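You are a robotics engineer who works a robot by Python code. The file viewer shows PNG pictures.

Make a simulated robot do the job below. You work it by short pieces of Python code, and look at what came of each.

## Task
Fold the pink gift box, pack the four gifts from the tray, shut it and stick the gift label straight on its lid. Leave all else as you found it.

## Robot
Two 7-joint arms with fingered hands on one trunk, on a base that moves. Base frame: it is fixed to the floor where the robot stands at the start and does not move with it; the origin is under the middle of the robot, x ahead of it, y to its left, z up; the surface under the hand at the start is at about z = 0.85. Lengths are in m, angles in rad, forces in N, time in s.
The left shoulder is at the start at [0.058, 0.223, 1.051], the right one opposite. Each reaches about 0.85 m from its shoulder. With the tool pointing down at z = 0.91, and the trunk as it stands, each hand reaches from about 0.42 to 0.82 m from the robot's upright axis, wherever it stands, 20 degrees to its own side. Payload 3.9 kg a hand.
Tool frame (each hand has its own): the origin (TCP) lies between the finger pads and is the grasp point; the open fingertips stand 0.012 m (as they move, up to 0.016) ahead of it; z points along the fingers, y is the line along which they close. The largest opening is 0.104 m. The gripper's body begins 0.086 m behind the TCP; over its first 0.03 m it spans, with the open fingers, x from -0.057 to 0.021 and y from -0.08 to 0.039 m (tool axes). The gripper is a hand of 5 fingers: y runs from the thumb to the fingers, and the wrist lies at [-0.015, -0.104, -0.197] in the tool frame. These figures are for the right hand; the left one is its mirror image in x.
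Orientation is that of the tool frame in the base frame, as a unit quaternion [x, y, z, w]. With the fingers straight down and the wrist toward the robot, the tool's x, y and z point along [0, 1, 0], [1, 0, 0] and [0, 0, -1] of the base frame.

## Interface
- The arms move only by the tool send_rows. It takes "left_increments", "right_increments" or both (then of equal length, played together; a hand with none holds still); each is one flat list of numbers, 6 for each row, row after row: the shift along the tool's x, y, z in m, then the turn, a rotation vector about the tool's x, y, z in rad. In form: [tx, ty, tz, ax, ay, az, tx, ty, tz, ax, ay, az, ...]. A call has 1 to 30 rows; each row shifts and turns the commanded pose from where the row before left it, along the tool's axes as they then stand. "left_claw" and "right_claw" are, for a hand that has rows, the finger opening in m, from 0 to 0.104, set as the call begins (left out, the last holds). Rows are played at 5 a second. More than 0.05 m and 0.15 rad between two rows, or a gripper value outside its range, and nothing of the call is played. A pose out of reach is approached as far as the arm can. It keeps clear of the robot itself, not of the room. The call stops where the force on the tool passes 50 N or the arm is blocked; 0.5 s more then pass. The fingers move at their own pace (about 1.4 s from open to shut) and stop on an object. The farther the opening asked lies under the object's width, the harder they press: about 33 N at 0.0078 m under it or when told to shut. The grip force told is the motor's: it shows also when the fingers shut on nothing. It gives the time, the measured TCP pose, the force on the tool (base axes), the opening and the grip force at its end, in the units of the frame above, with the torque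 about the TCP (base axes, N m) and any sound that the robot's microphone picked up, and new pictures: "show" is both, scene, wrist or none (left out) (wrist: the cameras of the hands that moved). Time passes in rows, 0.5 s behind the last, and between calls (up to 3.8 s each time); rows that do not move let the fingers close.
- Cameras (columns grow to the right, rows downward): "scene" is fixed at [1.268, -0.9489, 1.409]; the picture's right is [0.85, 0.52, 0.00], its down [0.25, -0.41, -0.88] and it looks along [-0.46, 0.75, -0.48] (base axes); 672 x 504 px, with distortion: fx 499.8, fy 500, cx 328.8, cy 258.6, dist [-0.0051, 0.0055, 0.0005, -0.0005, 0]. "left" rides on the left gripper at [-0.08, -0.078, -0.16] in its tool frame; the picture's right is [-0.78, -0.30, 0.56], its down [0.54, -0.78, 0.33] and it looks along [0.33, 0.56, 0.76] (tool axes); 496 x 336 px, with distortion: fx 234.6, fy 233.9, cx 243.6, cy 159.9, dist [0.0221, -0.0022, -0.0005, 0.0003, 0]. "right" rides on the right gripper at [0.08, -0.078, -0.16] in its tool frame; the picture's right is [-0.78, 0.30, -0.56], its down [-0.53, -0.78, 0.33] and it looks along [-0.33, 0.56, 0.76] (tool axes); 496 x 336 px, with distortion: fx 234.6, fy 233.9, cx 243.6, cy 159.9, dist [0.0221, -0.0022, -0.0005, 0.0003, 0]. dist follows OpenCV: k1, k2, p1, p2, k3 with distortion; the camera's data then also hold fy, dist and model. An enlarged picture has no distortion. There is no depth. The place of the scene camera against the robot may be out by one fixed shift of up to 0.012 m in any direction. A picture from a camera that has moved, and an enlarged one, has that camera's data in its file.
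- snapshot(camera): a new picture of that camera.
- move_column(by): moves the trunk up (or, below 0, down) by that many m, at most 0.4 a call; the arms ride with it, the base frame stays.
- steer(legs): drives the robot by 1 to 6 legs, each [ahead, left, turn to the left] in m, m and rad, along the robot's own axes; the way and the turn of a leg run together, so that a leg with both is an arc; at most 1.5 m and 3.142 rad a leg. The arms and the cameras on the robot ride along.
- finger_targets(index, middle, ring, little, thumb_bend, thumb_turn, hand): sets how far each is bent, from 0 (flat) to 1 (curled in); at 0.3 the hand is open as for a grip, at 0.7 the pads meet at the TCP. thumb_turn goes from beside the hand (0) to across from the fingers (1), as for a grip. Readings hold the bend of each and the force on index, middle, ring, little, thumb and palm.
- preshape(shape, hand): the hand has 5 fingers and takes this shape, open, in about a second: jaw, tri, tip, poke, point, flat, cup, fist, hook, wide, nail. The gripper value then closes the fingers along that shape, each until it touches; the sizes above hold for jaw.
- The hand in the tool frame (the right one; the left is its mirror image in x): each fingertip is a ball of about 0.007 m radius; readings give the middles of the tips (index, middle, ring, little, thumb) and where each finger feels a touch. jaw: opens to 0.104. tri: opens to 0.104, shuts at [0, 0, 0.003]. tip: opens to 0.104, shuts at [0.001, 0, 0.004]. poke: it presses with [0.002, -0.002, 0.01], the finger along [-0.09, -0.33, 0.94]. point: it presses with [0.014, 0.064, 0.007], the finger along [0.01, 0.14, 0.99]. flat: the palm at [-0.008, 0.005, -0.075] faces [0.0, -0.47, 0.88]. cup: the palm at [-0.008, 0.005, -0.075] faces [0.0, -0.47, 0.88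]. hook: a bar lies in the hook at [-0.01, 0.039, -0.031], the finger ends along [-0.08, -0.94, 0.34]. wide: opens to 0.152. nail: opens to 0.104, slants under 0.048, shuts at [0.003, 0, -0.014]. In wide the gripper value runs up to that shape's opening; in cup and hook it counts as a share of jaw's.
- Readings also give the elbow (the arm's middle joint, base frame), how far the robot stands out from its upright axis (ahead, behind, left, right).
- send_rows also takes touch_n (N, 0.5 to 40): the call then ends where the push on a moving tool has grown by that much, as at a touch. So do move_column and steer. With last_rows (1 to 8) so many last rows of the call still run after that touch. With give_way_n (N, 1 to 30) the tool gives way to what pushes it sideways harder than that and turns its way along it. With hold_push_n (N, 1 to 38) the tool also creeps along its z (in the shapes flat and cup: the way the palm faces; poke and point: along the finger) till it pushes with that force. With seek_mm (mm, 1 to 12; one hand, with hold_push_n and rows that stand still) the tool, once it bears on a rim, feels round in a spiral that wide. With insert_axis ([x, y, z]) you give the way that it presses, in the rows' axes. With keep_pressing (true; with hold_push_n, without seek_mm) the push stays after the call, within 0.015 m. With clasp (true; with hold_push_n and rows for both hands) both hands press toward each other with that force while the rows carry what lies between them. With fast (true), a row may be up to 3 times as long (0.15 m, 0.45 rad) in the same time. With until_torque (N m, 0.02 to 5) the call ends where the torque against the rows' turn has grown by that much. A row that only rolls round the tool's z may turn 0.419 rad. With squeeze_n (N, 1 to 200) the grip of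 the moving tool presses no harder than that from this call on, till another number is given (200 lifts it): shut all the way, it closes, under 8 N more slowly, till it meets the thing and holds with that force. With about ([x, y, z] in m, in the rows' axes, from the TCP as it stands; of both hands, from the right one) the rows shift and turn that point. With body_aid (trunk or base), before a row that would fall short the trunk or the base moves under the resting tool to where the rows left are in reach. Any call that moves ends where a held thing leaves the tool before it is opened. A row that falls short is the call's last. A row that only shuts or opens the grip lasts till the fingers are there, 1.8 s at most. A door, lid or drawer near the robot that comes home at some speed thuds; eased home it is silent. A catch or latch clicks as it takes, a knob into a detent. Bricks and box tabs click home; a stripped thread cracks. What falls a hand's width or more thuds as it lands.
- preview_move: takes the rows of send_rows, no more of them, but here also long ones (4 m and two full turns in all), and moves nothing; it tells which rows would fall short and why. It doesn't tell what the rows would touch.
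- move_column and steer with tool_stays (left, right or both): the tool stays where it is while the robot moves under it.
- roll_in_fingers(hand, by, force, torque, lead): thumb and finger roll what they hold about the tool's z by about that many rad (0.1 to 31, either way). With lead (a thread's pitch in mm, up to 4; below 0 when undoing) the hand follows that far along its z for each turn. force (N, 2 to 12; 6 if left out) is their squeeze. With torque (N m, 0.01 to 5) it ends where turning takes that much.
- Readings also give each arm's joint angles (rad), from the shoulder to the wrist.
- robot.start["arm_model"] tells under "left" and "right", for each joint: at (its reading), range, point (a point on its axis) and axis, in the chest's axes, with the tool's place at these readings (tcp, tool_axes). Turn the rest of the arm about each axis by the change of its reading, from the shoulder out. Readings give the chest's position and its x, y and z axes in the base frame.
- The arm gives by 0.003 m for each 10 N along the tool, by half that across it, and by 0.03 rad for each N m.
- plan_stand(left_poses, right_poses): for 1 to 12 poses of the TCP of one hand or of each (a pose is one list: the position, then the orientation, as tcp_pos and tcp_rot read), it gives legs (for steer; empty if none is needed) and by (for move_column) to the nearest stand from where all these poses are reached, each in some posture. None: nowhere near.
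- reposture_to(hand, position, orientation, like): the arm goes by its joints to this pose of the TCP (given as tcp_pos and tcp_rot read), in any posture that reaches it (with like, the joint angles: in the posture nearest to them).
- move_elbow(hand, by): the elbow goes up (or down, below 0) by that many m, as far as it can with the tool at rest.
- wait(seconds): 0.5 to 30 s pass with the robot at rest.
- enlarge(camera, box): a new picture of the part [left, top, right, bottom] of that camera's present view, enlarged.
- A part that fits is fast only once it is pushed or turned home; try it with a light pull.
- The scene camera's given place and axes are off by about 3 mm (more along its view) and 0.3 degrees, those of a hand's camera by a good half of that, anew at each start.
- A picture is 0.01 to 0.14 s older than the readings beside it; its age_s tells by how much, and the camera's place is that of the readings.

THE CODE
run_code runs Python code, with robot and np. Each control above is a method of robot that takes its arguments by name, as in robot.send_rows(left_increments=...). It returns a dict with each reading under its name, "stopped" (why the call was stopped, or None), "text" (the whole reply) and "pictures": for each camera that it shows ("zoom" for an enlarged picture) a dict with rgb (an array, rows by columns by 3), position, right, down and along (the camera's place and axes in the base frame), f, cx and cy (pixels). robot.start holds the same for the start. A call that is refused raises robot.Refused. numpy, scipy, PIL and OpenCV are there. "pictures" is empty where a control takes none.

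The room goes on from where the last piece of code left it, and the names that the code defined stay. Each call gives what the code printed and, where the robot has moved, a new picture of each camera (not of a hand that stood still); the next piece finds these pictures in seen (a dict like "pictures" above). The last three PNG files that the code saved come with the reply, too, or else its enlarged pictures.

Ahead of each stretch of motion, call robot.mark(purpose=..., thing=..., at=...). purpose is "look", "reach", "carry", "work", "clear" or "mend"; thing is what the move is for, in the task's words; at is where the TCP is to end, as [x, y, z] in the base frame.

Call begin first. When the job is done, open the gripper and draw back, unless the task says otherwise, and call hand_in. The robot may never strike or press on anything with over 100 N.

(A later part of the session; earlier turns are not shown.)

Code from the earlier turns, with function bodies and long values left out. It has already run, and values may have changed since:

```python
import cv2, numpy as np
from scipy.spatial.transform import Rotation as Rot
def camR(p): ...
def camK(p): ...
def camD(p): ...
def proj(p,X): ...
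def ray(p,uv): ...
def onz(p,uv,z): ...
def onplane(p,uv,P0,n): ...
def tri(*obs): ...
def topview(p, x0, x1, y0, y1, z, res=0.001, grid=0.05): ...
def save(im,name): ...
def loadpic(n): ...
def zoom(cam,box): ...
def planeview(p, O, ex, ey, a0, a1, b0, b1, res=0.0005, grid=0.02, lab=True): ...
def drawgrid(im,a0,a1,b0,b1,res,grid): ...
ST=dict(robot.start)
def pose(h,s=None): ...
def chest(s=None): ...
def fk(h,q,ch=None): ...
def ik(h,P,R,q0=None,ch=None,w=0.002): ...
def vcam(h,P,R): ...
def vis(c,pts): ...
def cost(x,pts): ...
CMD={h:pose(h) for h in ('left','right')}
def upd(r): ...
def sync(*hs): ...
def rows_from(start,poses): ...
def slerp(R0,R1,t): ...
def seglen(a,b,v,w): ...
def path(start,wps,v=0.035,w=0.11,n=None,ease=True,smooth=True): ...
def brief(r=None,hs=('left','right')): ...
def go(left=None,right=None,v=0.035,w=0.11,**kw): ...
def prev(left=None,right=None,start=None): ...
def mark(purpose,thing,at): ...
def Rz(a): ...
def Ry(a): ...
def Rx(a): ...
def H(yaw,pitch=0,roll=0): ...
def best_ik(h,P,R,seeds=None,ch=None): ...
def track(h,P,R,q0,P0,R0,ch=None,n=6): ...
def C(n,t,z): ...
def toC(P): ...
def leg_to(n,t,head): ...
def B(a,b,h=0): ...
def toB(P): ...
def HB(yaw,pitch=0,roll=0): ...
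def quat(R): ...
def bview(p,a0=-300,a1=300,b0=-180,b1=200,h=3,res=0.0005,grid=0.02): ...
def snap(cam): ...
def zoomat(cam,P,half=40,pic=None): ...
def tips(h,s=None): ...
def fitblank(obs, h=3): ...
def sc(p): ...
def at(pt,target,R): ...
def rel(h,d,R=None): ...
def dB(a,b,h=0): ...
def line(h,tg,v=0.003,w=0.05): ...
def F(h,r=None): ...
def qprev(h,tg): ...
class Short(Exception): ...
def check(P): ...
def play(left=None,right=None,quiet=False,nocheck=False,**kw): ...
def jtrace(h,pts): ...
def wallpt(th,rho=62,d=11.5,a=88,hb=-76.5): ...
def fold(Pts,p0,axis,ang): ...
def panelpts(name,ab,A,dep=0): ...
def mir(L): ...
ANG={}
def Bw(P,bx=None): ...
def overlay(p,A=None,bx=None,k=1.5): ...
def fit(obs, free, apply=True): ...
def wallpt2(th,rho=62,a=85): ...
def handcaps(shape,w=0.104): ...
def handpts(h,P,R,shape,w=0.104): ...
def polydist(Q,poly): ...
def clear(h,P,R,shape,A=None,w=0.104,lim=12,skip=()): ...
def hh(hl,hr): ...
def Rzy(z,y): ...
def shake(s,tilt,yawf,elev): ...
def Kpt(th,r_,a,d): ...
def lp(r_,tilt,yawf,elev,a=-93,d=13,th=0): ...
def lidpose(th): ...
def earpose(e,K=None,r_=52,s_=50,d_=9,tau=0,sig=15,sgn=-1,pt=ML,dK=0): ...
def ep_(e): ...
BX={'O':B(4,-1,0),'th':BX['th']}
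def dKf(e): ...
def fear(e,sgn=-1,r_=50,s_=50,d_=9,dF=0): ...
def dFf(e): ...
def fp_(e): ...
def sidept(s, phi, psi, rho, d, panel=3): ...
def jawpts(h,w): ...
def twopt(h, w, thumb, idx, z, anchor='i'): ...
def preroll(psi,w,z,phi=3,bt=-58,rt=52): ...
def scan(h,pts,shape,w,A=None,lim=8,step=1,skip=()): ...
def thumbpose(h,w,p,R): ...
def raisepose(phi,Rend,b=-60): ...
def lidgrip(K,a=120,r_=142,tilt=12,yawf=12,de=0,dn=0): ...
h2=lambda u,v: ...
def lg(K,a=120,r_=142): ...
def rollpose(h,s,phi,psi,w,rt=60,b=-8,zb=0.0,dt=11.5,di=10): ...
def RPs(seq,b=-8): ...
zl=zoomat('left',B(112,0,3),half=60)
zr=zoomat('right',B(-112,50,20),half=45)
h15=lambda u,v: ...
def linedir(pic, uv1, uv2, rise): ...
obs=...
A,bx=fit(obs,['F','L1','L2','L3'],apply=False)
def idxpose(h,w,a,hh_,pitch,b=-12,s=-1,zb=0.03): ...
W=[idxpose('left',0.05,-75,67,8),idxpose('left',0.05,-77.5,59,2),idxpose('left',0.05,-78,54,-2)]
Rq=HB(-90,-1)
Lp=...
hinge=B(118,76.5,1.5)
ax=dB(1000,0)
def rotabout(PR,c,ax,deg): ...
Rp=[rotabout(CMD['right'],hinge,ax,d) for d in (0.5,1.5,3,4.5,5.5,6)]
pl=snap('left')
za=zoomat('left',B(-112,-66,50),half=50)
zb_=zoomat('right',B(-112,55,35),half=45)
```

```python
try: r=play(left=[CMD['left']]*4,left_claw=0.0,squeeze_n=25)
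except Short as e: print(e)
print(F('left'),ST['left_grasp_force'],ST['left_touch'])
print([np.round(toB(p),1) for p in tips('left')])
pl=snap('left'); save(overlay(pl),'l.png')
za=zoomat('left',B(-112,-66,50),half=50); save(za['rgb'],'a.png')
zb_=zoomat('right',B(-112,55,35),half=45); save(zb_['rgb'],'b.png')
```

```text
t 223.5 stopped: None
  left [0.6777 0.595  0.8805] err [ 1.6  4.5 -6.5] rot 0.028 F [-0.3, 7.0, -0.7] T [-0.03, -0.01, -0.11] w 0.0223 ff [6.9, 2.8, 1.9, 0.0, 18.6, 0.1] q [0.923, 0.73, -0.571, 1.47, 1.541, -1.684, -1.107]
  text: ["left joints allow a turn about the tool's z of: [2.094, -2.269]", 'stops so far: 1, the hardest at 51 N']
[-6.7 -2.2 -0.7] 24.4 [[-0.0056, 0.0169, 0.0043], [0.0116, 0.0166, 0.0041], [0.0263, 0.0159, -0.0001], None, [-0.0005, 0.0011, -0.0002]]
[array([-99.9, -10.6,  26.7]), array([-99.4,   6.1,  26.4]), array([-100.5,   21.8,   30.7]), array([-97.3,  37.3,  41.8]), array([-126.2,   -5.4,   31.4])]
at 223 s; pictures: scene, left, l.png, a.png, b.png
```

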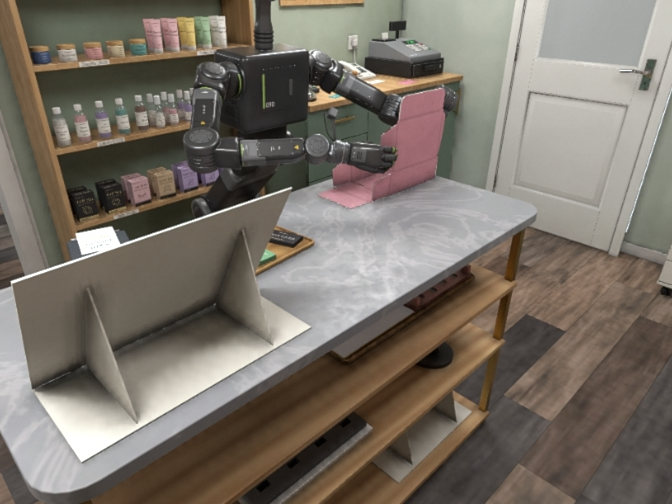

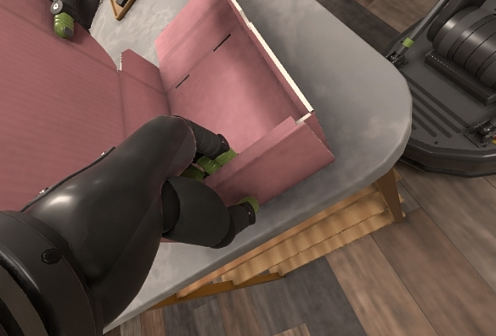

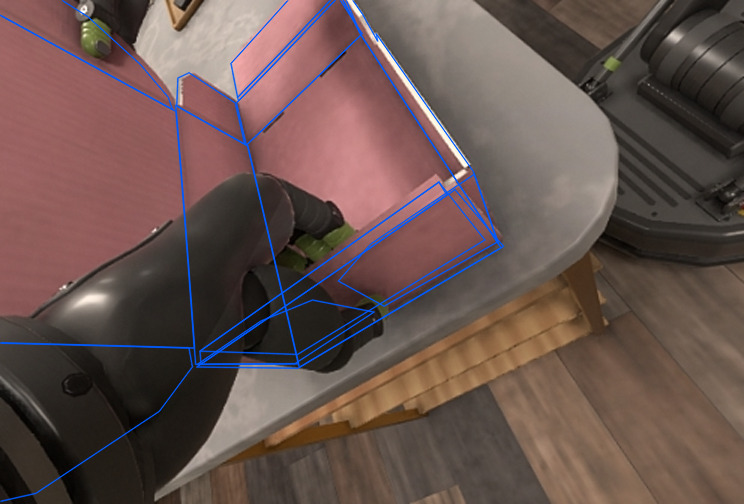

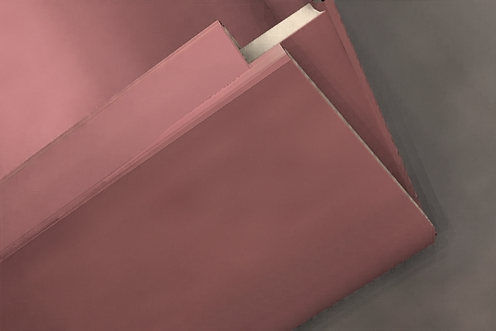

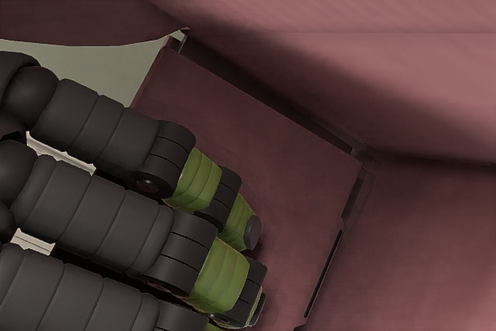

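```python
zb_=zoomat('right',B(-110,45,5),half=22); save(cv2.convertScaleAbs(zb_['rgb'],alpha=1.8),'b.png')
zs=sc(zoomat('scene',B(0,60,30),half=80)); save(overlay(zs,k=1),'s.png')
```

```text
at 223 s; pictures: b.png, s.png
```

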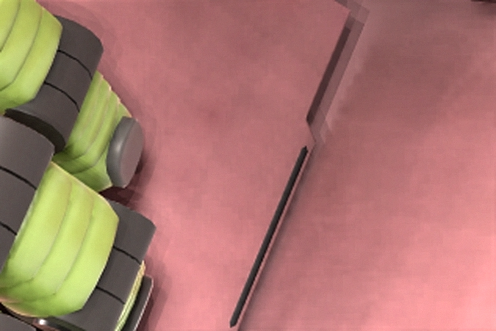

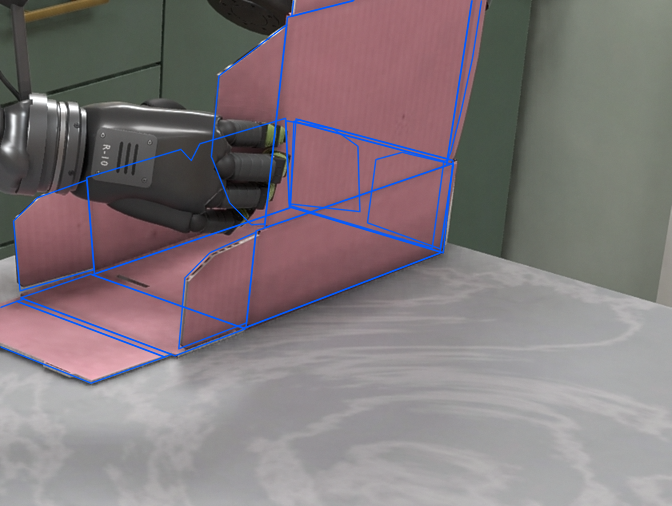

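```python
Lp=path(CMD['left'],[rel('left',dB(-6,0,0))],n=3,ease=False); Lp+=[Lp[-1]]*2
try: r=play(left=Lp,left_claw=0.0,squeeze_n=200)
except Short as e: print(e)
print(F('left'),ST['left_grasp_force'],ST['left_touch'])
print([np.round(toB(p),1) for p in tips('left')])
za=zoomat('left',B(-112,-66,50),half=50); save(za['rgb'],'a.png')
zb_=zoomat('right',B(-110,50,25),half=35); save(cv2.convertScaleAbs(zb_['rgb'],alpha=1.8),'b.png')
```

```text
t 224.6 stopped: None
  left [0.6802 0.5967 0.8806] err [ 2.5  0.5 -6.4] rot 0.025 F [-0.7, 1.3, 0.0] T [0.01, 0.01, -0.09] w 0.0186 ff [11.9, 6.0, 4.1, 0.1, 24.2, 0.0] q [0.923, 0.735, -0.567, 1.463, 1.548, -1.684, -1.119]
  text: ["left joints allow a turn about the tool's z of: [2.094, -2.269]", 'stops so far: 1, the hardest at 51 N']
[-1.1 -1.   0. ] 33.0 [[-0.0074, 0.0169, 0.0035], [0.0108, 0.0167, 0.0048], [0.0278, 0.016, -0.0002], None, [-0.001, 0.0041, -0.0001]]
[array([-103. ,   -9.9,   27. ]), array([-103.7,    8. ,   26.5]), array([-102.8,   23.9,   30.2]), array([-101.3,   40.5,   42. ]), array([-124.9,   -3.8,   31.1])]
at 225 s; pictures: scene, left, a.png, b.png
```

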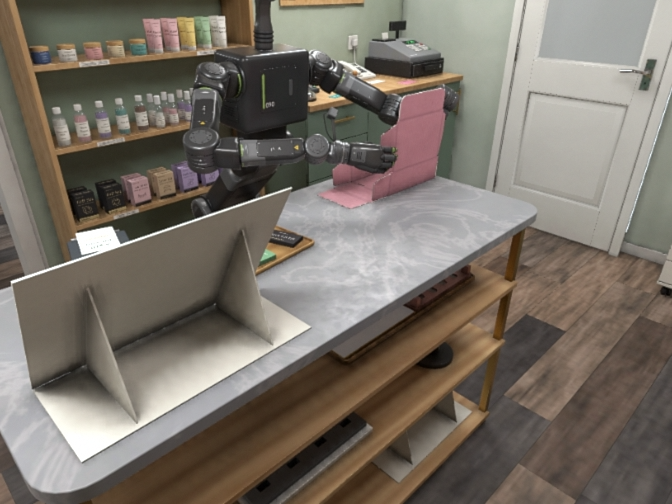

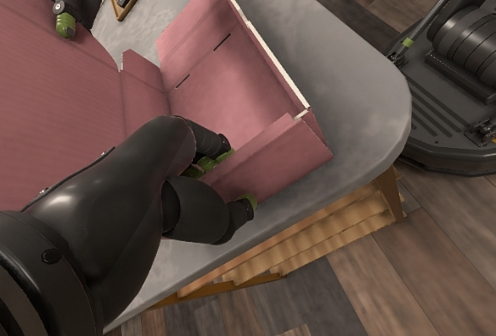

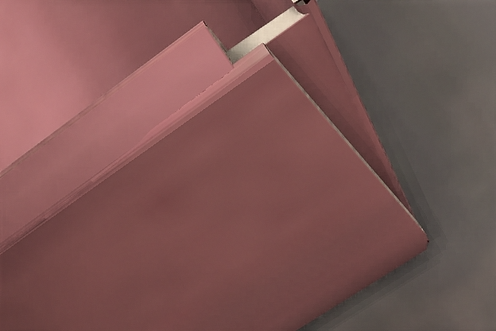

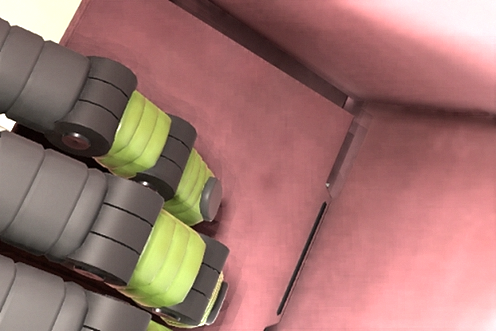

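```python
for uv in ((463,255),(405,432)): print('slot end',toB(onz(zr,h15(*uv),0.853)).round(1))
print('corner before',toB(onz(zr,h15(485,153),0.853)).round(1))
for uv,h_ in (((353,117),6),((325,185),6),((329,186),3),((335,196),3),((282,322),3),((363,101),3)): print(uv,toB(onz(zb_,uv,0.85+h_/1000)).round(1))
zb2=zoomat('right',B(-112,62,5),half=14); save(cv2.convertScaleAbs(zb2['rgb'],alpha=2),'b.png')
```

```text
slot end [[-110.2   55.7    3. ]]
slot end [[-110.4   24.     3. ]]
corner before [[-114.2   75.1    3. ]]
(353, 117) [[-108.1   69.5    6. ]]
(325, 185) [[-108.   54.    6.]]
(329, 186) [[-110.8   54.7    3. ]]
(335, 196) [[-106.9   52.8    3. ]]
(282, 322) [[-107.4   26.     3. ]]
(363, 101) [[-111.3   74.2    3. ]]
at 225 s; pictures: b.png
```

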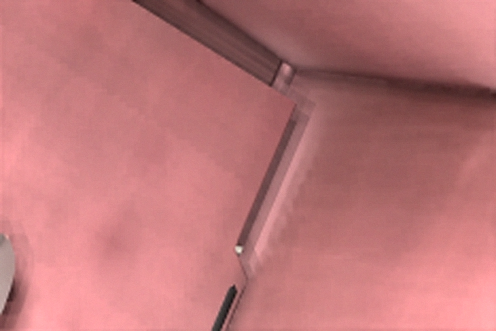

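```python
tg=rotabout(CMD['left'],B(-118.5,0,3),dB(0,-1000),5); tg=(tg[0]+dB(-2,0,1.5),tg[1])
print(toB(CMD['left'][0]),toB(tg[0]))
Lp=path(CMD['left'],[tg],n=3,ease=False); Lp+=[Lp[-1]]
try: r=play(left=Lp)
except Short as e: print(e)
print(F('left'),ST['left_grasp_force'],ST['left_touch'])
print([np.round(toB(p),1) for p in tips('left')])
za=zoomat('left',B(-112,-66,50),half=50); save(za['rgb'],'a.png')
zb2=zoomat('right',B(-112,55,10),half=22); save(cv2.convertScaleAbs(zb2['rgb'],alpha=2),'b.png')
```

```text
[-123.   -5.   37.] [-127.9462   -5.       37.9784]
t 225.7 stopped: None
  left [0.6803 0.6025 0.8822] err [ 1.3  1.5 -5.8] rot 0.026 F [-0.2, -0.7, 0.6] T [0.09, 0.02, -0.16] w 0.0163 ff [12.9, 7.5, 5.0, 1.5, 25.9, 0.0] q [0.899, 0.742, -0.524, 1.419, 1.611, -1.679, -1.171]
  text: ["left joints allow a turn about the tool's z of: [1.92, -3.665]", 'stops so far: 1, the hardest at 51 N']
[ 0.7 -0.   0.6] 32.8 [[-0.0075, 0.0167, 0.0035], [0.0114, 0.0165, 0.0044], [0.0275, 0.0166, -0.0011], [0.042, 0.0163, -0.0117], [-0.0009, 0.0049, 0.0007]]
[array([-108.7,  -11.4,   29.3]), array([-107.9,    6.5,   30. ]), array([-108.4,   22.4,   33.6]), array([-107.9,   39. ,   45.6]), array([-129.3,   -5.2,   31.7])]
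at 226 s; pictures: scene, left, a.png, b.png
```

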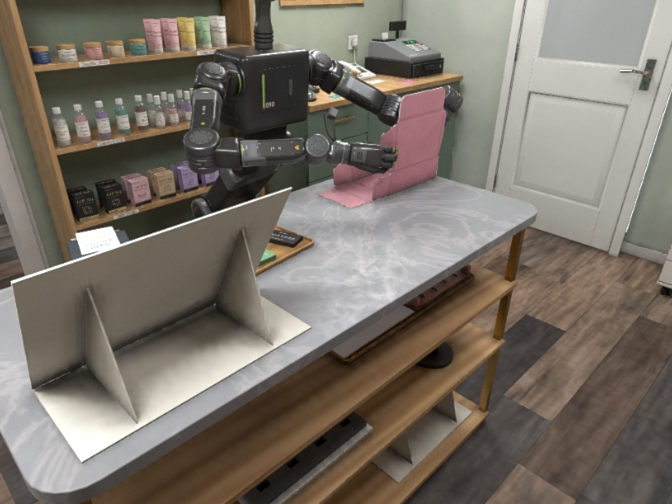

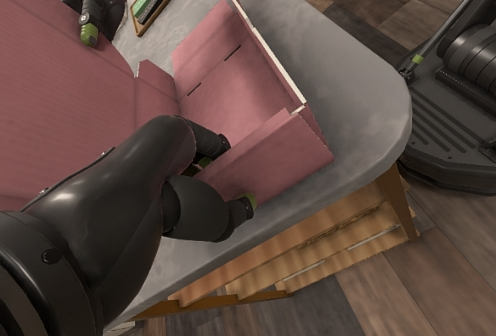

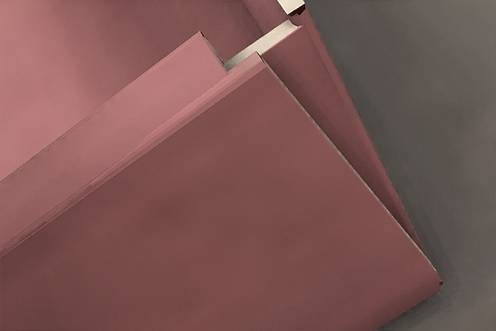

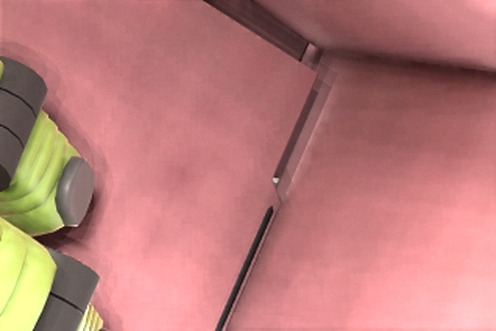

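```python
tg=rotabout(CMD['left'],B(-121,0,3),dB(0,-1000),-3); tg=(tg[0]+dB(0,0,-12),tg[1])
Lp=path(CMD['left'],[tg],n=4,ease=False)
try: r=play(left=Lp)
except Short as e: print(e)
print(F('left'),ST['left_grasp_force'],ST['left_touch'])
print([np.round(toB(p),1) for p in tips('left')])
za=zoomat('left',B(-112,-66,50),half=50); save(za['rgb'],'a.png')
zb2=zoomat('right',B(-112,55,10),half=22); save(cv2.convertScaleAbs(zb2['rgb'],alpha=2),'b.png')
print(r['text'][-400:])
```

```text
t 227.0 stopped: None
  left [0.6813 0.6012 0.8794] err [2.8 2.  3.1] rot 0.019 F [-0.6, 1.2, 12.3] T [-0.08, 0.02, -0.13] w 0.0169 ff [13.2, 7.4, 5.6, 1.1, 28.7, 0.0] q [0.906, 0.737, -0.545, 1.431, 1.574, -1.676, -1.157]
  text: ["left joints allow a turn about the tool's z of: [2.094, -3.665]", 'stops so far: 1, the hardest at 51 N']
[-1.  -0.9 12.3] 33.3 [[-0.0061, 0.0162, 0.0032], [0.0115, 0.016, 0.0023], [0.028, 0.0159, -0.0008], [0.0427, 0.0156, -0.0125], [-0.0003, 0.004, -0.0001]]
[array([-107.9,  -10.4,   26.2]), array([-108.3,    8.2,   26.6]), array([-108.2,   24.1,   30.9]), array([-107.8,   40.4,   42.2]), array([-128.3,   -2.6,   29.9])]
elbow: [0.2995, 0.0008, 1.0168]
left joints allow a turn about the tool's z of: [2.094, -3.665]
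trunk travel left (down, up): [-0.258, 0.133]
robot x, y, heading: [0.142, 0.4642, -0.242]
stands out: [0.612, 0.391, 0.512, 0.489]
chest position: [0.1313, 0.4699, 1.1429]
chest axes: [[0.9686, -0.2398, -0.0652], [0.2403, 0.9707, -0.0003], [0.0634, -0.0154, 0.9979]]
stops so far: 1, the hardest at 51 N
at 227 s; pictures: scene, left, a.png, b.png
```

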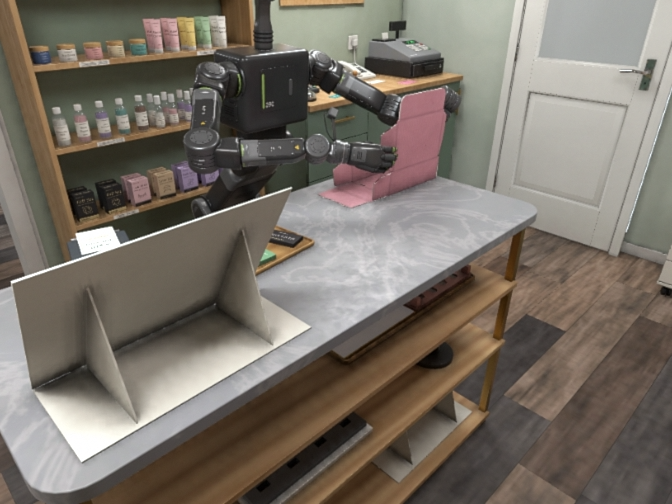

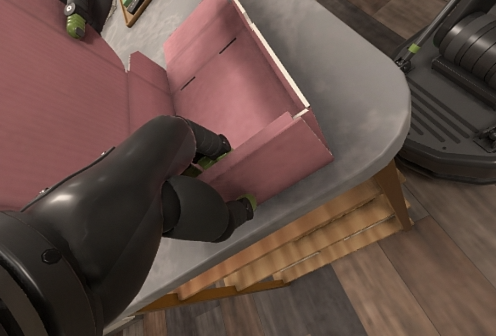

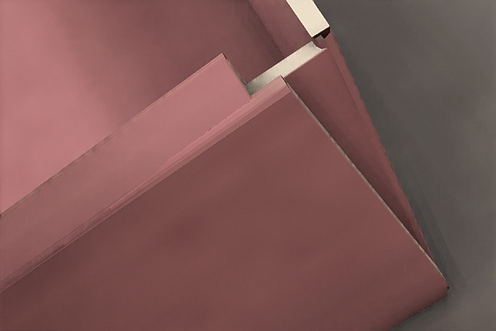

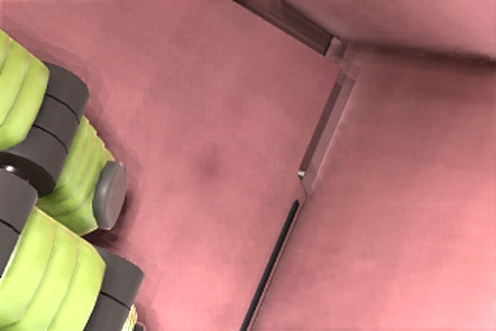

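```python
zb2=zoomat('right',B(-110,50,5),half=10); save(cv2.convertScaleAbs(zb2['rgb'],alpha=2.2),'a.png')
zs=sc(zoomat('scene',B(272,-40,2),half=12)); save(zs['rgb'],'b.png')
zs2=sc(zoomat('scene',B(112,-40,2),half=12)); save(zs2['rgb'],'c.png')
```

```text
at 227 s; pictures: a.png, b.png, c.png
```

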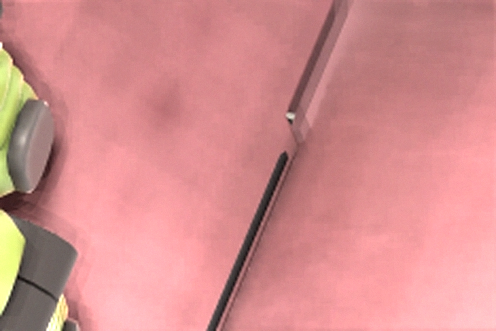

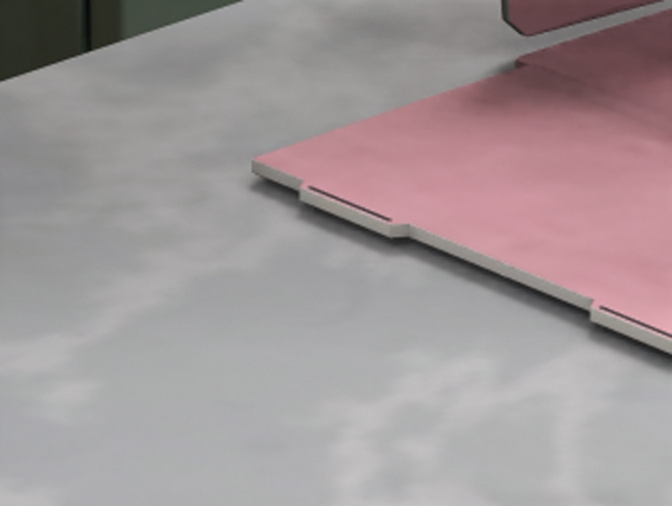

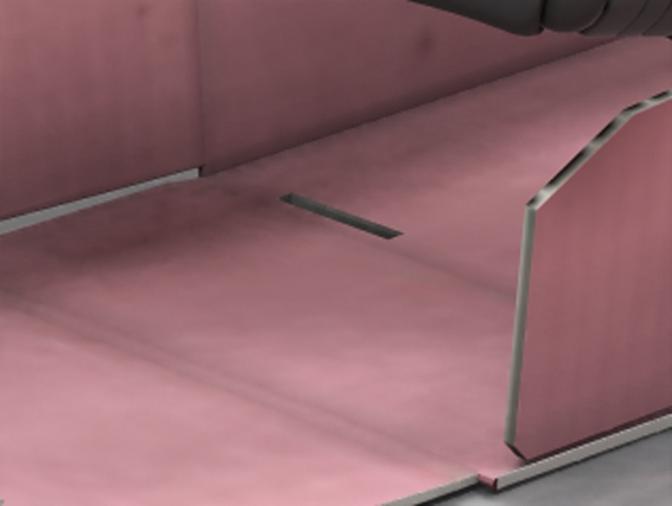

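```python
zs=sc(zoomat('scene',B(-116,76,76),half=9)); save(cv2.convertScaleAbs(zs['rgb'],alpha=1.4),'a.png')
zb2=zoomat('right',B(-116,74,72),half=12); save(cv2.convertScaleAbs(zb2['rgb'],alpha=2.2),'b.png')
za=zoomat('left',B(-118,-76,75),half=20); save(cv2.convertScaleAbs(za['rgb'],alpha=1.6),'c.png')
print(toB(np.array(za['position'])),toB(np.array(zb2['position'])),toB(np.array(zs['position'])))
```

```text
[-205.4373  -84.7966  186.3   ] [256.4058  -1.9168 247.    ] [1216.1163  986.7648  559.    ]
at 227 s; pictures: a.png, b.png, c.png
```

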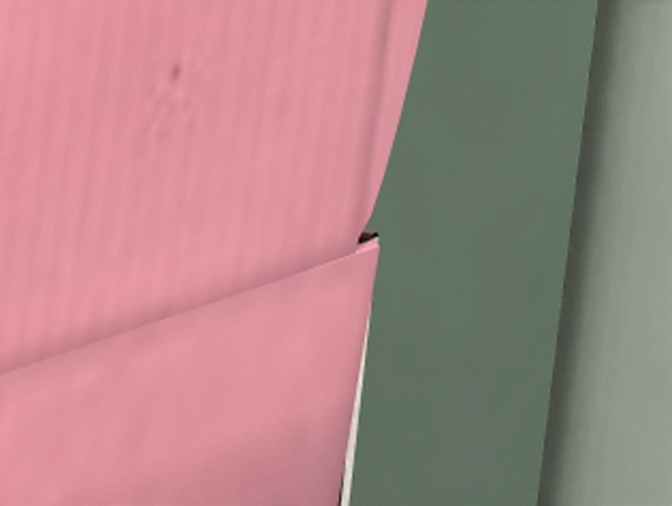

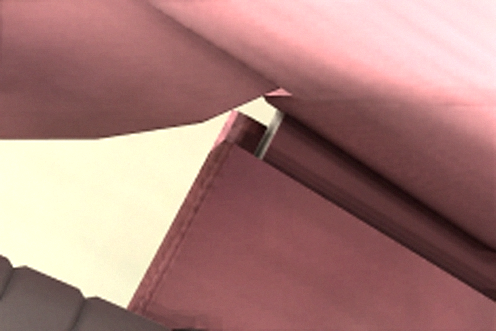

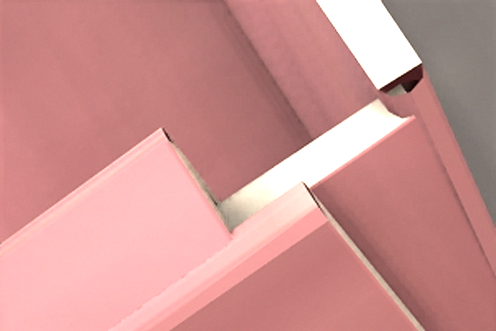

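```python
P,R=CMD['left']; print(toB(P))
tg=(P+dB(0,0,17.5-toB(P)[2]),R)
mark('work','left inner wall tabs of the gift box',tg[0])
try: r=play(left=[CMD['left']]+path(CMD['left'],[tg],n=3,ease=False),left_claw=0.0,squeeze_n=5)
except Short as e: print(e)
print(F('left'),ST['left_grasp_force'],ST['left_touch'])
print([np.round(toB(p),1) for p in tips('left')])
```

```text
[-126.106   -5.      26.294]
t 228.3 stopped: None
  left [0.6819 0.5985 0.8661] err [ 3.4 -0.7 -1.4] rot 0.02 F [-0.9, -2.7, 5.4] T [-0.07, 0.0, -0.06] w 0.0156 ff [2.4, 1.6, 1.3, 0.4, 2.9, 0.0] q [0.888, 0.733, -0.55, 1.426, 1.564, -1.655, -1.169]
  text: ["left joints allow a turn about the tool's z of: [2.094, -2.443]", 'stops so far: 1, the hardest at 51 N']
[ 2.8 -0.1  5.4] 5.0 [[-0.0059, 0.017, 0.0037], [0.0111, 0.0172, 0.0037], [0.0271, 0.0163, 0.0008], [0.0432, 0.0166, -0.0122], [0.0012, 0.0017, 0.0019]]
[array([-104. ,   -7.7,   11.8]), array([-104.4,    9.9,   12.9]), array([-103.7,   25.1,   16.3]), array([-105.4,   41.7,   28.8]), array([-129.1,   -0.3,   13.6])]
at 228 s; pictures: scene, left
```

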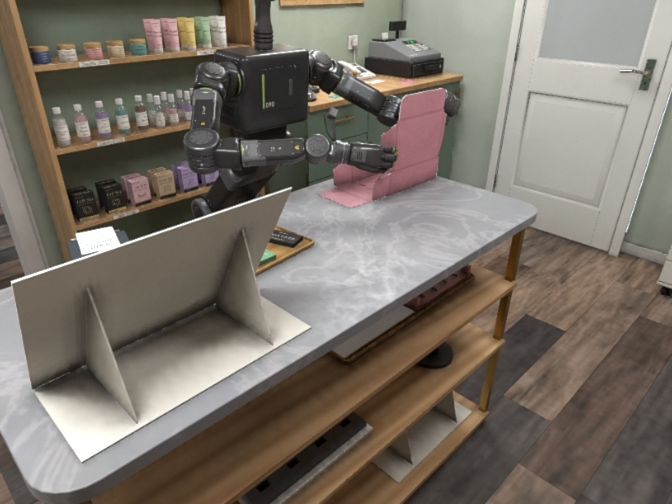

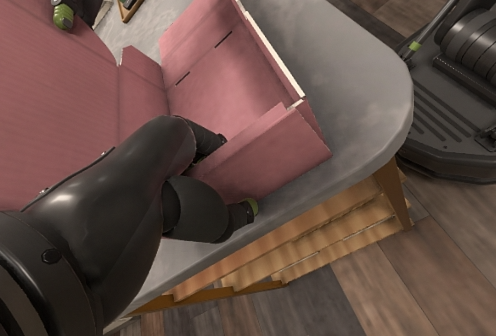

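```python
Lp=path(CMD['left'],[rel('left',dB(0,0,4))],n=2,ease=False); Lp+=[Lp[-1]]*3
try: r=play(left=Lp,left_claw=0.0,squeeze_n=200)
except Short as e: print(e)
print(F('left'),ST['left_grasp_force'],ST['left_touch'])
print([np.round(toB(p),1) for p in tips('left')])
zb2=zoomat('right',B(-112,55,10),half=22); save(cv2.convertScaleAbs(zb2['rgb'],alpha=2),'a.png')
zb3=zoomat('right',B(-116,74,72),half=12); save(cv2.convertScaleAbs(zb3['rgb'],alpha=2.2),'b.png')
```

```text
t 229.4 stopped: None
  left [0.6808 0.5993 0.8664] err [ 2.3  0.1 -5.1] rot 0.021 F [0.1, 0.3, -0.3] T [0.01, -0.02, -0.19] w 0.0146 ff [13.0, 6.8, 3.1, 2.0, 24.9, 0.1] q [0.89, 0.733, -0.552, 1.426, 1.564, -1.663, -1.168]
  text: ["left joints allow a turn about the tool's z of: [2.094, -2.443]", 'stops so far: 1, the hardest at 51 N']
[-0.3  0.  -0.3] 33.2 [[-0.0066, 0.017, 0.003], [0.0116, 0.0154, 0.0029], [0.027, 0.0149, -0.0011], [0.043, 0.0148, -0.0117], [-0.0002, 0.0042, 0.0013]]
[array([-106.5,   -9. ,   13. ]), array([-106.4,    9.2,   13.3]), array([-106.6,   24.3,   17.7]), array([-106.4,   40. ,   29.3]), array([-127.1,   -1.9,   15.2])]
at 229 s; pictures: scene, a.png, b.png
```

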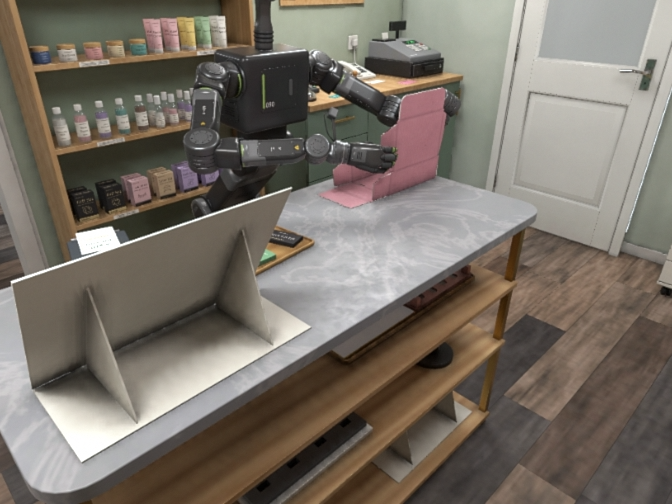

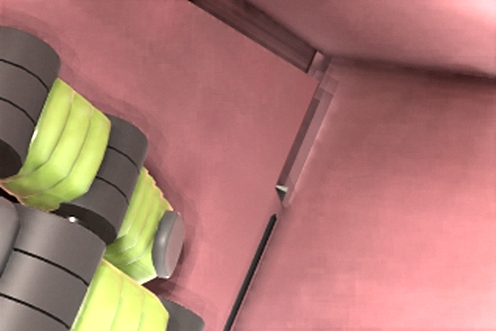

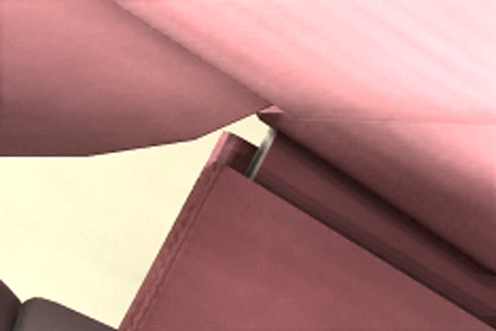

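```python
Lp=path(CMD['left'],[rel('left',dB(0,0,-16))],n=4,ease=False); Lp+=[Lp[-1]]
try: r=play(left=Lp)
except Short as e: print(e)
print(F('left'),ST['left_grasp_force'],ST['left_touch'])
print([np.round(toB(p),1) for p in tips('left')])
zb2=zoomat('right',B(-112,55,10),half=22); save(cv2.convertScaleAbs(zb2['rgb'],alpha=2),'a.png')
zb3=zoomat('right',B(-116,74,72),half=12); save(cv2.convertScaleAbs(zb3['rgb'],alpha=2.2),'b.png')
```

```text
t 230.5 stopped: None
  left [0.6809 0.5998 0.8634] err [2.4 0.6 7.9] rot 0.021 F [-1.3, 2.6, 23.4] T [-0.25, -0.01, -0.19] w 0.0148 ff [16.2, 8.5, 3.9, 1.9, 31.8, 0.0] q [0.878, 0.731, -0.545, 1.417, 1.564, -1.648, -1.19]
  text: ["left joints allow a turn about the tool's z of: [2.094, -2.443]", 'stops so far: 1, the hardest at 51 N']
[-2.2 -1.9 23.4] 32.9 [[-0.0068, 0.0149, 0.0038], [0.0111, 0.0155, 0.0032], [0.0278, 0.0149, -0.0003], [0.0438, 0.0149, -0.0122], [0.0003, 0.0032, 0.0006]]
[array([-108.7,   -9.6,   11. ]), array([-106.9,    9.1,   10.7]), array([-106.4,   24.9,   15. ]), array([-107. ,   39.8,   27.1]), array([-127.1,   -2.7,   12.7])]
at 231 s; pictures: scene, a.png, b.png
```

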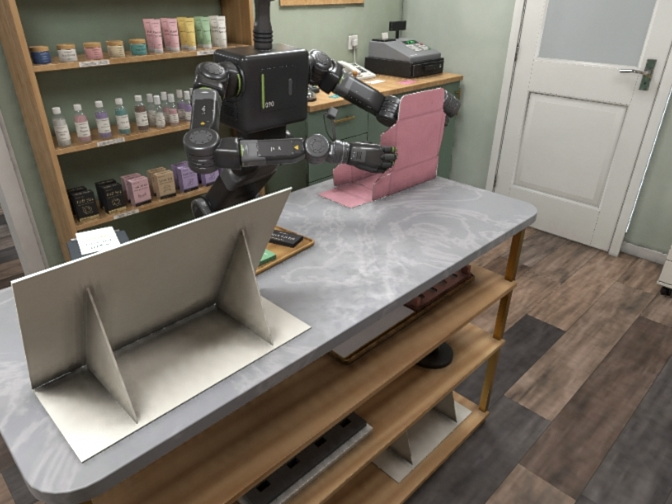

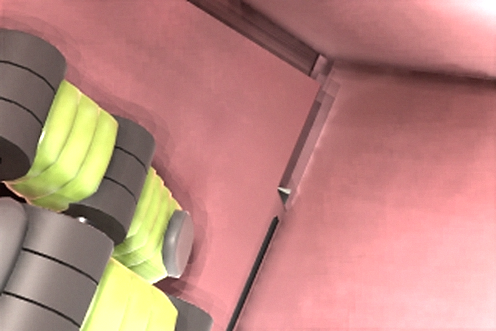

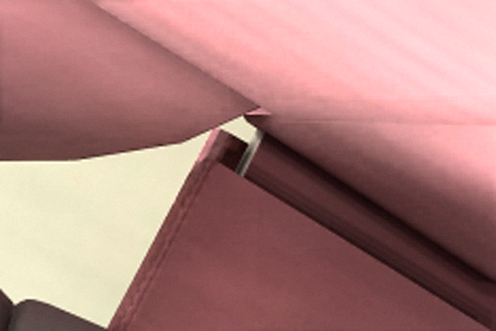

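```python
zq=zoomat('left',B(114,-40,3),half=18); save(cv2.convertScaleAbs(zq['rgb'],alpha=1.3),'a.png')
for uv in ((279,198),(291,193),(388,238),(403,233)): print('slot',toB(onz(zs2,uv,0.853)).round(1))
for uv in ((558,55),(566,68),(456,157),(465,169)): print('slot L',toB(onz(zl,h15(*uv),0.853)).round(1))
zq2=zoomat('left',B(200,0,3),half=60); save(bview(zq2,90,290,-90,90,h=3,res=0.00025,grid=0.01),'b.png')
```

```text
slot [[106.1 -59.4   3. ]]
slot [[102.2 -59.8   3. ]]
slot [[106.9 -27.8   3. ]]
slot [[102.5 -27.7   3. ]]
slot L [[111.5 -58.1   3. ]]
slot L [[107. -58.   3.]]
slot L [[111.6 -26.5   3. ]]
slot L [[107.  -26.9   3. ]]
at 231 s; pictures: a.png, b.png
```

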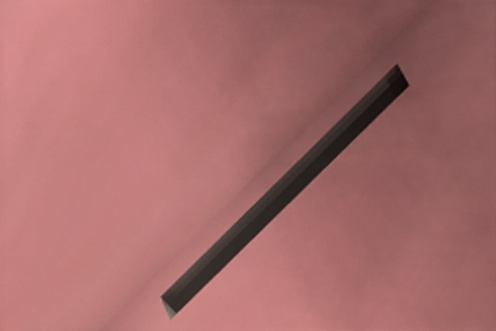

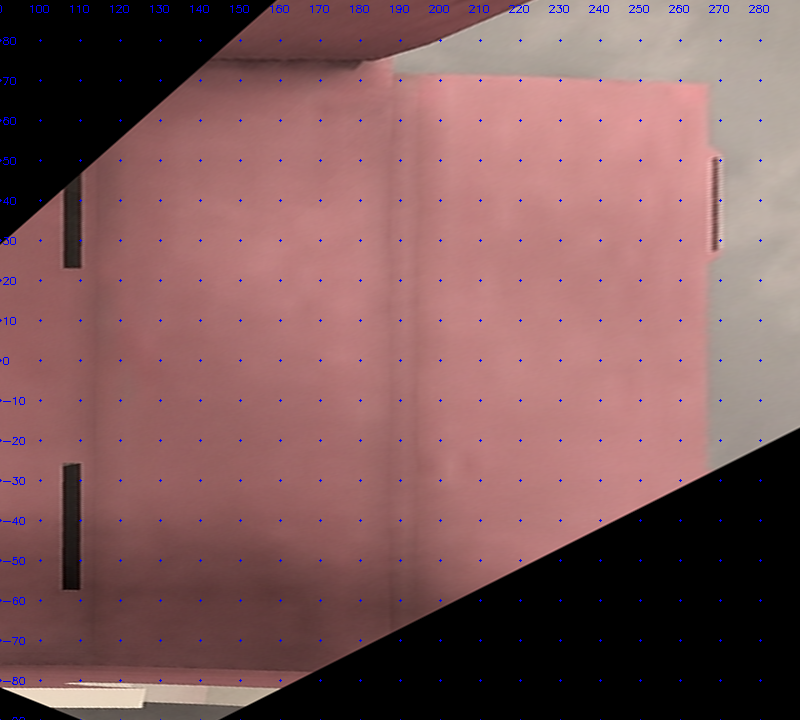

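```python
zt=zoomat('right',B(-113,52,5),half=10); print(zt['f'],zt['rgb'].shape, zb2['f'])
uv=proj(zt,B(-113,52,5))[0]; print(uv, zt['f']/443)
im=cv2.resize(cv2.convertScaleAbs(zt['rgb'],alpha=2.2)[60:260,150:400],None,fx=3.5,fy=3.5,interpolation=cv2.INTER_CUBIC); save(im,'a.png')
```

```text
3530.0 (331, 496, 3) 2600.0
[252.8126 175.0431] 7.968397291196388
at 231 s; pictures: a.png
```

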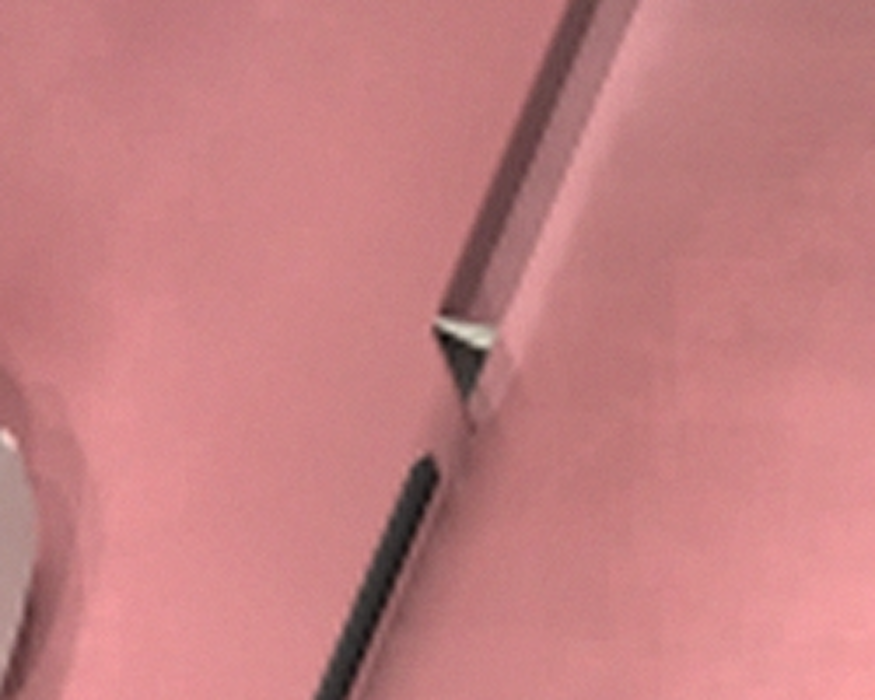

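```python
base_=rel('left',dB(0,0,15))
pc=pose('left')[0]+pose('left')[1]@np.array([0,0.0095,0.002])
tg=rotabout(base_,pc+dB(0,0,5),dB(0,-1000),9)
Lp=[(CMD['left'][0]+dB(0,0,8),CMD['left'][1]),base_]+path(base_,[tg],n=3,ease=False)+[tg]
try: r=play(left=Lp)
except Short as e: print(e)
print(F('left'),ST['left_grasp_force'],ST['left_touch'])
print([np.round(toB(p),1) for p in tips('left')])
def tabpic(name='a.png'):
    zt=zoomat('right',B(-113,52,5),half=10)
    save(cv2.resize(cv2.convertScaleAbs(zt['rgb'],alpha=2.2)[60:260,130:380],None,fx=3.5,fy=3.5,interpolation=cv2.INTER_CUBIC),name)
tabpic()
```

```text
t 231.8 stopped: None
  left [0.6806 0.6001 0.8635] err [ 2.   0.4 -5.6] rot 0.043 F [-0.7, -3.4, 1.3] T [0.72, -0.22, -0.61] w 0.0143 ff [13.4, 6.3, 2.9, 10.7, 30.7, 0.1] q [0.845, 0.73, -0.487, 1.358, 1.662, -1.653, -1.262]
  text: ["left joints allow a turn about the tool's z of: [1.92, -3.84]", 'stops so far: 1, the hardest at 51 N']
[3.5 0.2 1.3] 33.0 [[-0.0063, 0.0158, 0.0035], [0.011, 0.015, 0.0034], [0.027, 0.0153, -0.0007], [0.0477, 0.0217, -0.059], [0.0004, 0.0034, 0.001]]
[array([-107.3,  -10.7,   12.7]), array([-106.7,    8.5,   13.3]), array([-107.6,   22.7,   16.2]), array([-108. ,   39.6,   28.2]), array([-127.2,   -3.1,   12.8])]
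at 232 s; pictures: scene, left, a.png
```

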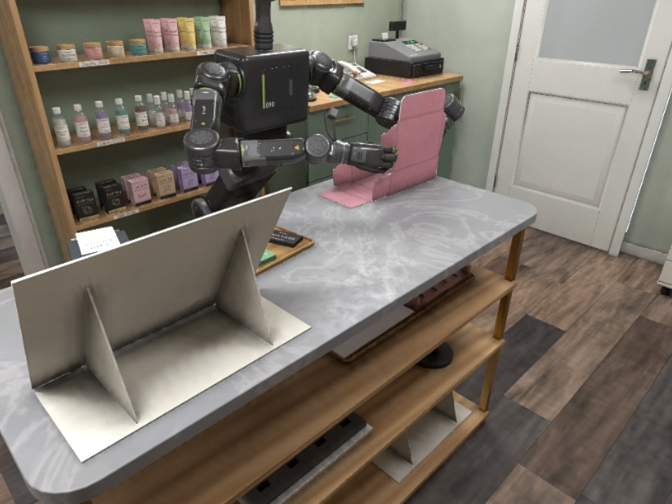

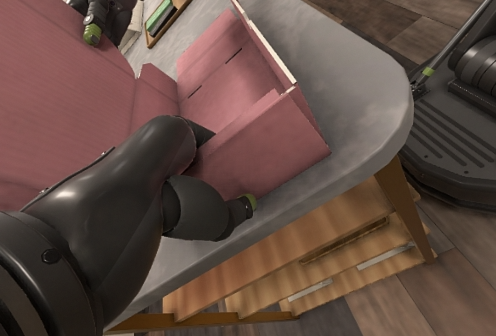

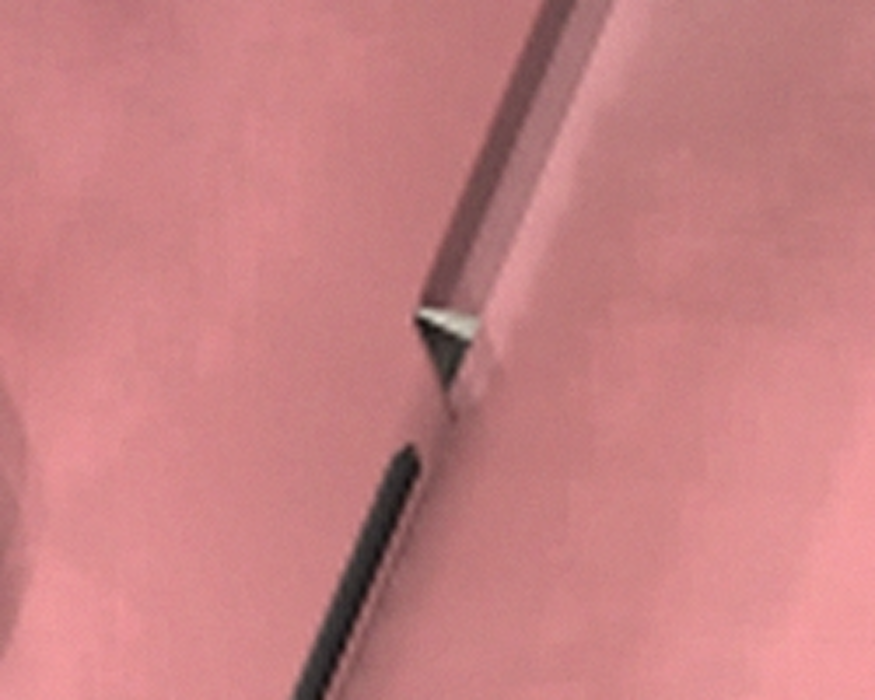

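```python
BX['O']=B(-3,-1.5,0); ANG.update(F=83,K=88,L1=90,L2=62,L3=118,eFL=90,eKL=90)
Pr,Rr_=CMD['right']; Rt=HB(40,35)
W=[(Pr+dB(3,0,3),Rr_),(Pr+dB(40,0,8),Rr_),(Pr+dB(72,-18,12),slerp(Rr_,Rt,0.1)),(B(150,-20,150),slerp(Rr_,Rt,0.4)),(B(20,-95,125),slerp(Rr_,Rt,0.8)),(B(-60,-112,75),Rt),(B(-72,-106,62),Rt)]
Rp=[CMD['right']]*2+path(CMD['right'],W,v=0.034,w=0.125)
scan('right',Rp,'jaw',lambda i:0.035 if i<10 else 0.035,lim=10)
print(check({'right':Rp}))
print([hh((*pose('left'),'jaw',0.012),(*p,'jaw',0.035)) for p in Rp[-4:]])
for R_ in (HB(40,20),HB(25,25),HB(40,35)):
    g=thumbpose('right',0,(-114,-55,89),R_); print(hh((*pose('left'),'jaw',0.012),(*g,'jaw',0.0)),clear('right',*g,'jaw',None,0,lim=8),jtrace('right',Rp+[g])[-1].round(2))
```

```text
0 [122.  87. 138.] [ 1.1   0.68 -1.25  1.69  0.6  -0.17  1.98  0.  ] 
1 [122.  87. 138.] [ 1.09  0.68 -1.23  1.69  0.63 -0.17  1.94  0.  ] 
2 [131.  87. 142.] [ 1.1   0.7  -1.24  1.7   0.68 -0.16  1.91  0.  ] 
3 [161.  87. 146.] [ 1.17  0.79 -1.33  1.71  0.76 -0.09  1.9   0.01] 
4 [191.  74. 150.] [ 1.25  0.9  -1.42  1.78  0.78 -0.06  1.84  0.01] 
5 [194.  52. 150.] [ 1.22  0.95 -1.37  1.88  0.71 -0.13  1.79  0.01] 
6 [184.  24. 150.] [ 1.15  0.96 -1.28  2.    0.59 -0.26  1.77  0.01] 
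7 [166.  -2. 150.] [ 1.1   0.94 -1.23  2.11  0.48 -0.39  1.76  0.01] 
8 [147. -23. 150.] [ 1.1   0.9  -1.23  2.19  0.39 -0.53  1.73  0.01] 
9 [124. -41. 148.] [ 1.11  0.83 -1.25  2.25  0.32 -0.68  1.69  0.02] 
10 [ 97. -59. 144.] [ 1.13  0.72 -1.29  2.29  0.24 -0.83  1.64  0.03] 
11 [ 68. -76. 138.] [ 1.15  0.6  -1.34  2.31  0.17 -0.99  1.58  0.04] 
12 [ 38. -89. 130.] [ 1.17  0.47 -1.4   2.29  0.11 -1.12  1.52  0.03] 
13 [ 10. -98. 121.] [ 1.19  0.34 -1.46  2.25  0.06 -1.22  1.46  0.02] 
14 [ -19. -105.  107.] [ 1.19  0.23 -1.52  2.17  0.   -1.28  1.41  0.01] 
15 [ -45. -110.   88.] [ 1.17  0.13 -1.57  2.09 -0.06 -1.32  1.36  0.  ] 
16 [ -65. -111.   70.] [ 1.14  0.06 -1.6   2.   -0.1  -1.31  1.32  0.01] F/m2:-5 F/i2:3 F/r2:4
17 [ -72. -106.   62.] [ 1.12  0.04 -1.59  1.96 -0.12 -1.28  1.31  0.  ] F/m2:-4 F/i2:-2 F/m1:6 F/r2:6 F/i1:8
None
[(89, 'palm', 'i2'), (75, 'palm', 'm2'), (65, 'i0', 'r2'), (56, 'i0', 'r2')]
(-2, 'palm', 'r2') eFL/t2:3 eFL/m2:7 L1/t2:3 L1/m2:7 L2/t2:-3 L2/m2:2 L2/i2:8 L3/t2:-1 L3/m2:4 [ 1.34 -0.13 -1.45  1.6   0.41 -1.22  1.11  0.03]
(6, 'palm', 'r2') eFL/t2:3 L1/t2:3 L2/t2:-3 L2/m2:3 L2/i2:8 L3/t2:-1 L3/m2:4 [ 1.3  -0.23 -1.49  1.59  0.19 -1.46  1.34  0.06]
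(0, 'palm', 'r2') eFL/t2:3 L1/t2:3 L2/t2:-3 L2/m2:6 L3/t2:-1 L3/m2:7 [ 1.23 -0.07 -1.51  1.72  0.02 -1.15  1.26  0.02]
at 232 s; pictures: scene
```

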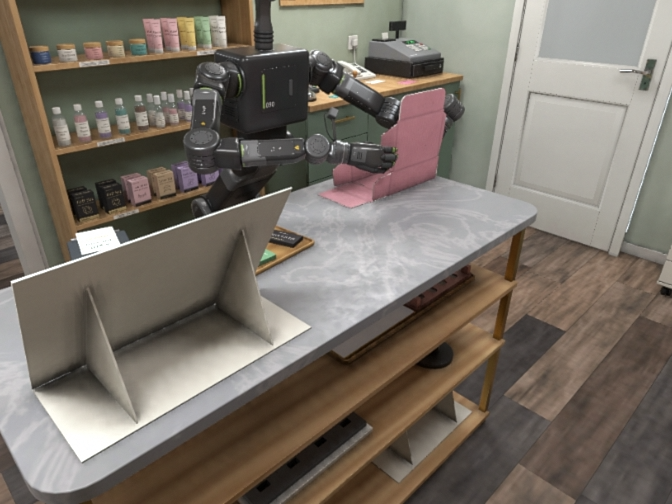

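```python
Rt=HB(14,35)
Lb=rotabout(CMD['left'],pc+dB(0,0,5),dB(0,-1000),-8); Lb=(Lb[0]+dB(0,0,-6),Lb[1])
Lp=path(CMD['left'],[Lb],n=3,ease=False)
W=[(Pr+dB(3,0,3),Rr_),(Pr+dB(40,0,8),Rr_),(Pr+dB(72,-18,12),slerp(Rr_,Rt,0.08)),(B(150,-15,150),slerp(Rr_,Rt,0.33)),(B(20,-80,125),slerp(Rr_,Rt,0.72)),(B(-68,-110,78),slerp(Rr_,Rt,0.97)),(B(-82,-104,60),Rt)]
Rp=path(CMD['right'],W,v=0.034,w=0.125)
scan('right',Rp[5:],'jaw',0.0,lim=10,step=2)
e=check({'right':Rp}); print(e)
if e is None:
    mark('reach','front wall of the gift box',Rp[-1][0])
    play(left=Lp,quiet=True)
    r=play(right=Rp[:5],right_claw=0.035,quiet=True)
    r=play(right=Rp[5:],right_claw=0.0,squeeze_n=200)
    brief(hs=['left'])
    tabpic('a.png')
    pr=snap('right'); save(overlay(pr),'r.png')
    za=zoomat('left',B(-108,-80,68),half=45); save(za['rgb'],'l.png')
```

```text
0 [149. -16. 150.] [ 1.11  0.86 -1.23  2.23  0.31 -0.74  1.97  0.03] 
2 [ 95. -48. 143.] [ 1.15  0.6  -1.31  2.31  0.17 -1.18  1.86  0.04] 
4 [ 33. -75. 129.] [ 1.21  0.28 -1.45  2.24  0.04 -1.55  1.77  0.03] 
6 [-28. -97. 106.] [ 1.14 -0.03 -1.52  2.04 -0.11 -1.76  1.57  0.04] 
8 [ -76. -108.   69.] [ 0.81 -0.24 -1.45  1.79 -0.49 -1.7   1.19  0.06] F/r2:1 F/m2:3 F/i2:7 F/m1:9 F/l2:10 F/r1:10
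9 [ -82. -104.   60.] [ 0.77 -0.26 -1.44  1.74 -0.53 -1.66  1.17  0.07] F/r2:-2 F/m2:0 F/m1:1 F/r1:1 F/l2:4 F/i2:4 F/i1:5
None
t 236.7 stopped: None
  right [0.5681 0.5891 0.9086] err [-2.6  2.6 -1.4] rot 0.012 F [-3.4, 0.0, 0.9] T [0.02, -0.09, -0.07] w 0.0 ff [0.0, 3.0, 0.0, 0.1, 0.0, 0.0] q [1.127, -0.26, -1.665, 1.737, -0.169, -1.801, 1.518]
  text: ["right joints allow a turn about the tool's z of: [0.175, -1.745]", 'stops so far: 1, the hardest at 51 N']
t 236.7 stopped: None
  left [0.6824 0.6005 0.8639] err [ 3.9  1.2 -0.5] rot 0.021 F [-0.1, -1.1, 8.5] T [-0.17, 0.01, -0.15] w 0.0144 ff [14.8, 8.1, 4.2, 1.7, 27.8, 0.0] q [0.876, 0.73, -0.536, 1.412, 1.571, -1.649, -1.192]
  text: ["right joints allow a turn about the tool's z of: [0.175, -1.745]", 'stops so far: 1, the hardest at 51 N']
at 237 s; pictures: scene, right, left, a.png, r.png, l.png
```

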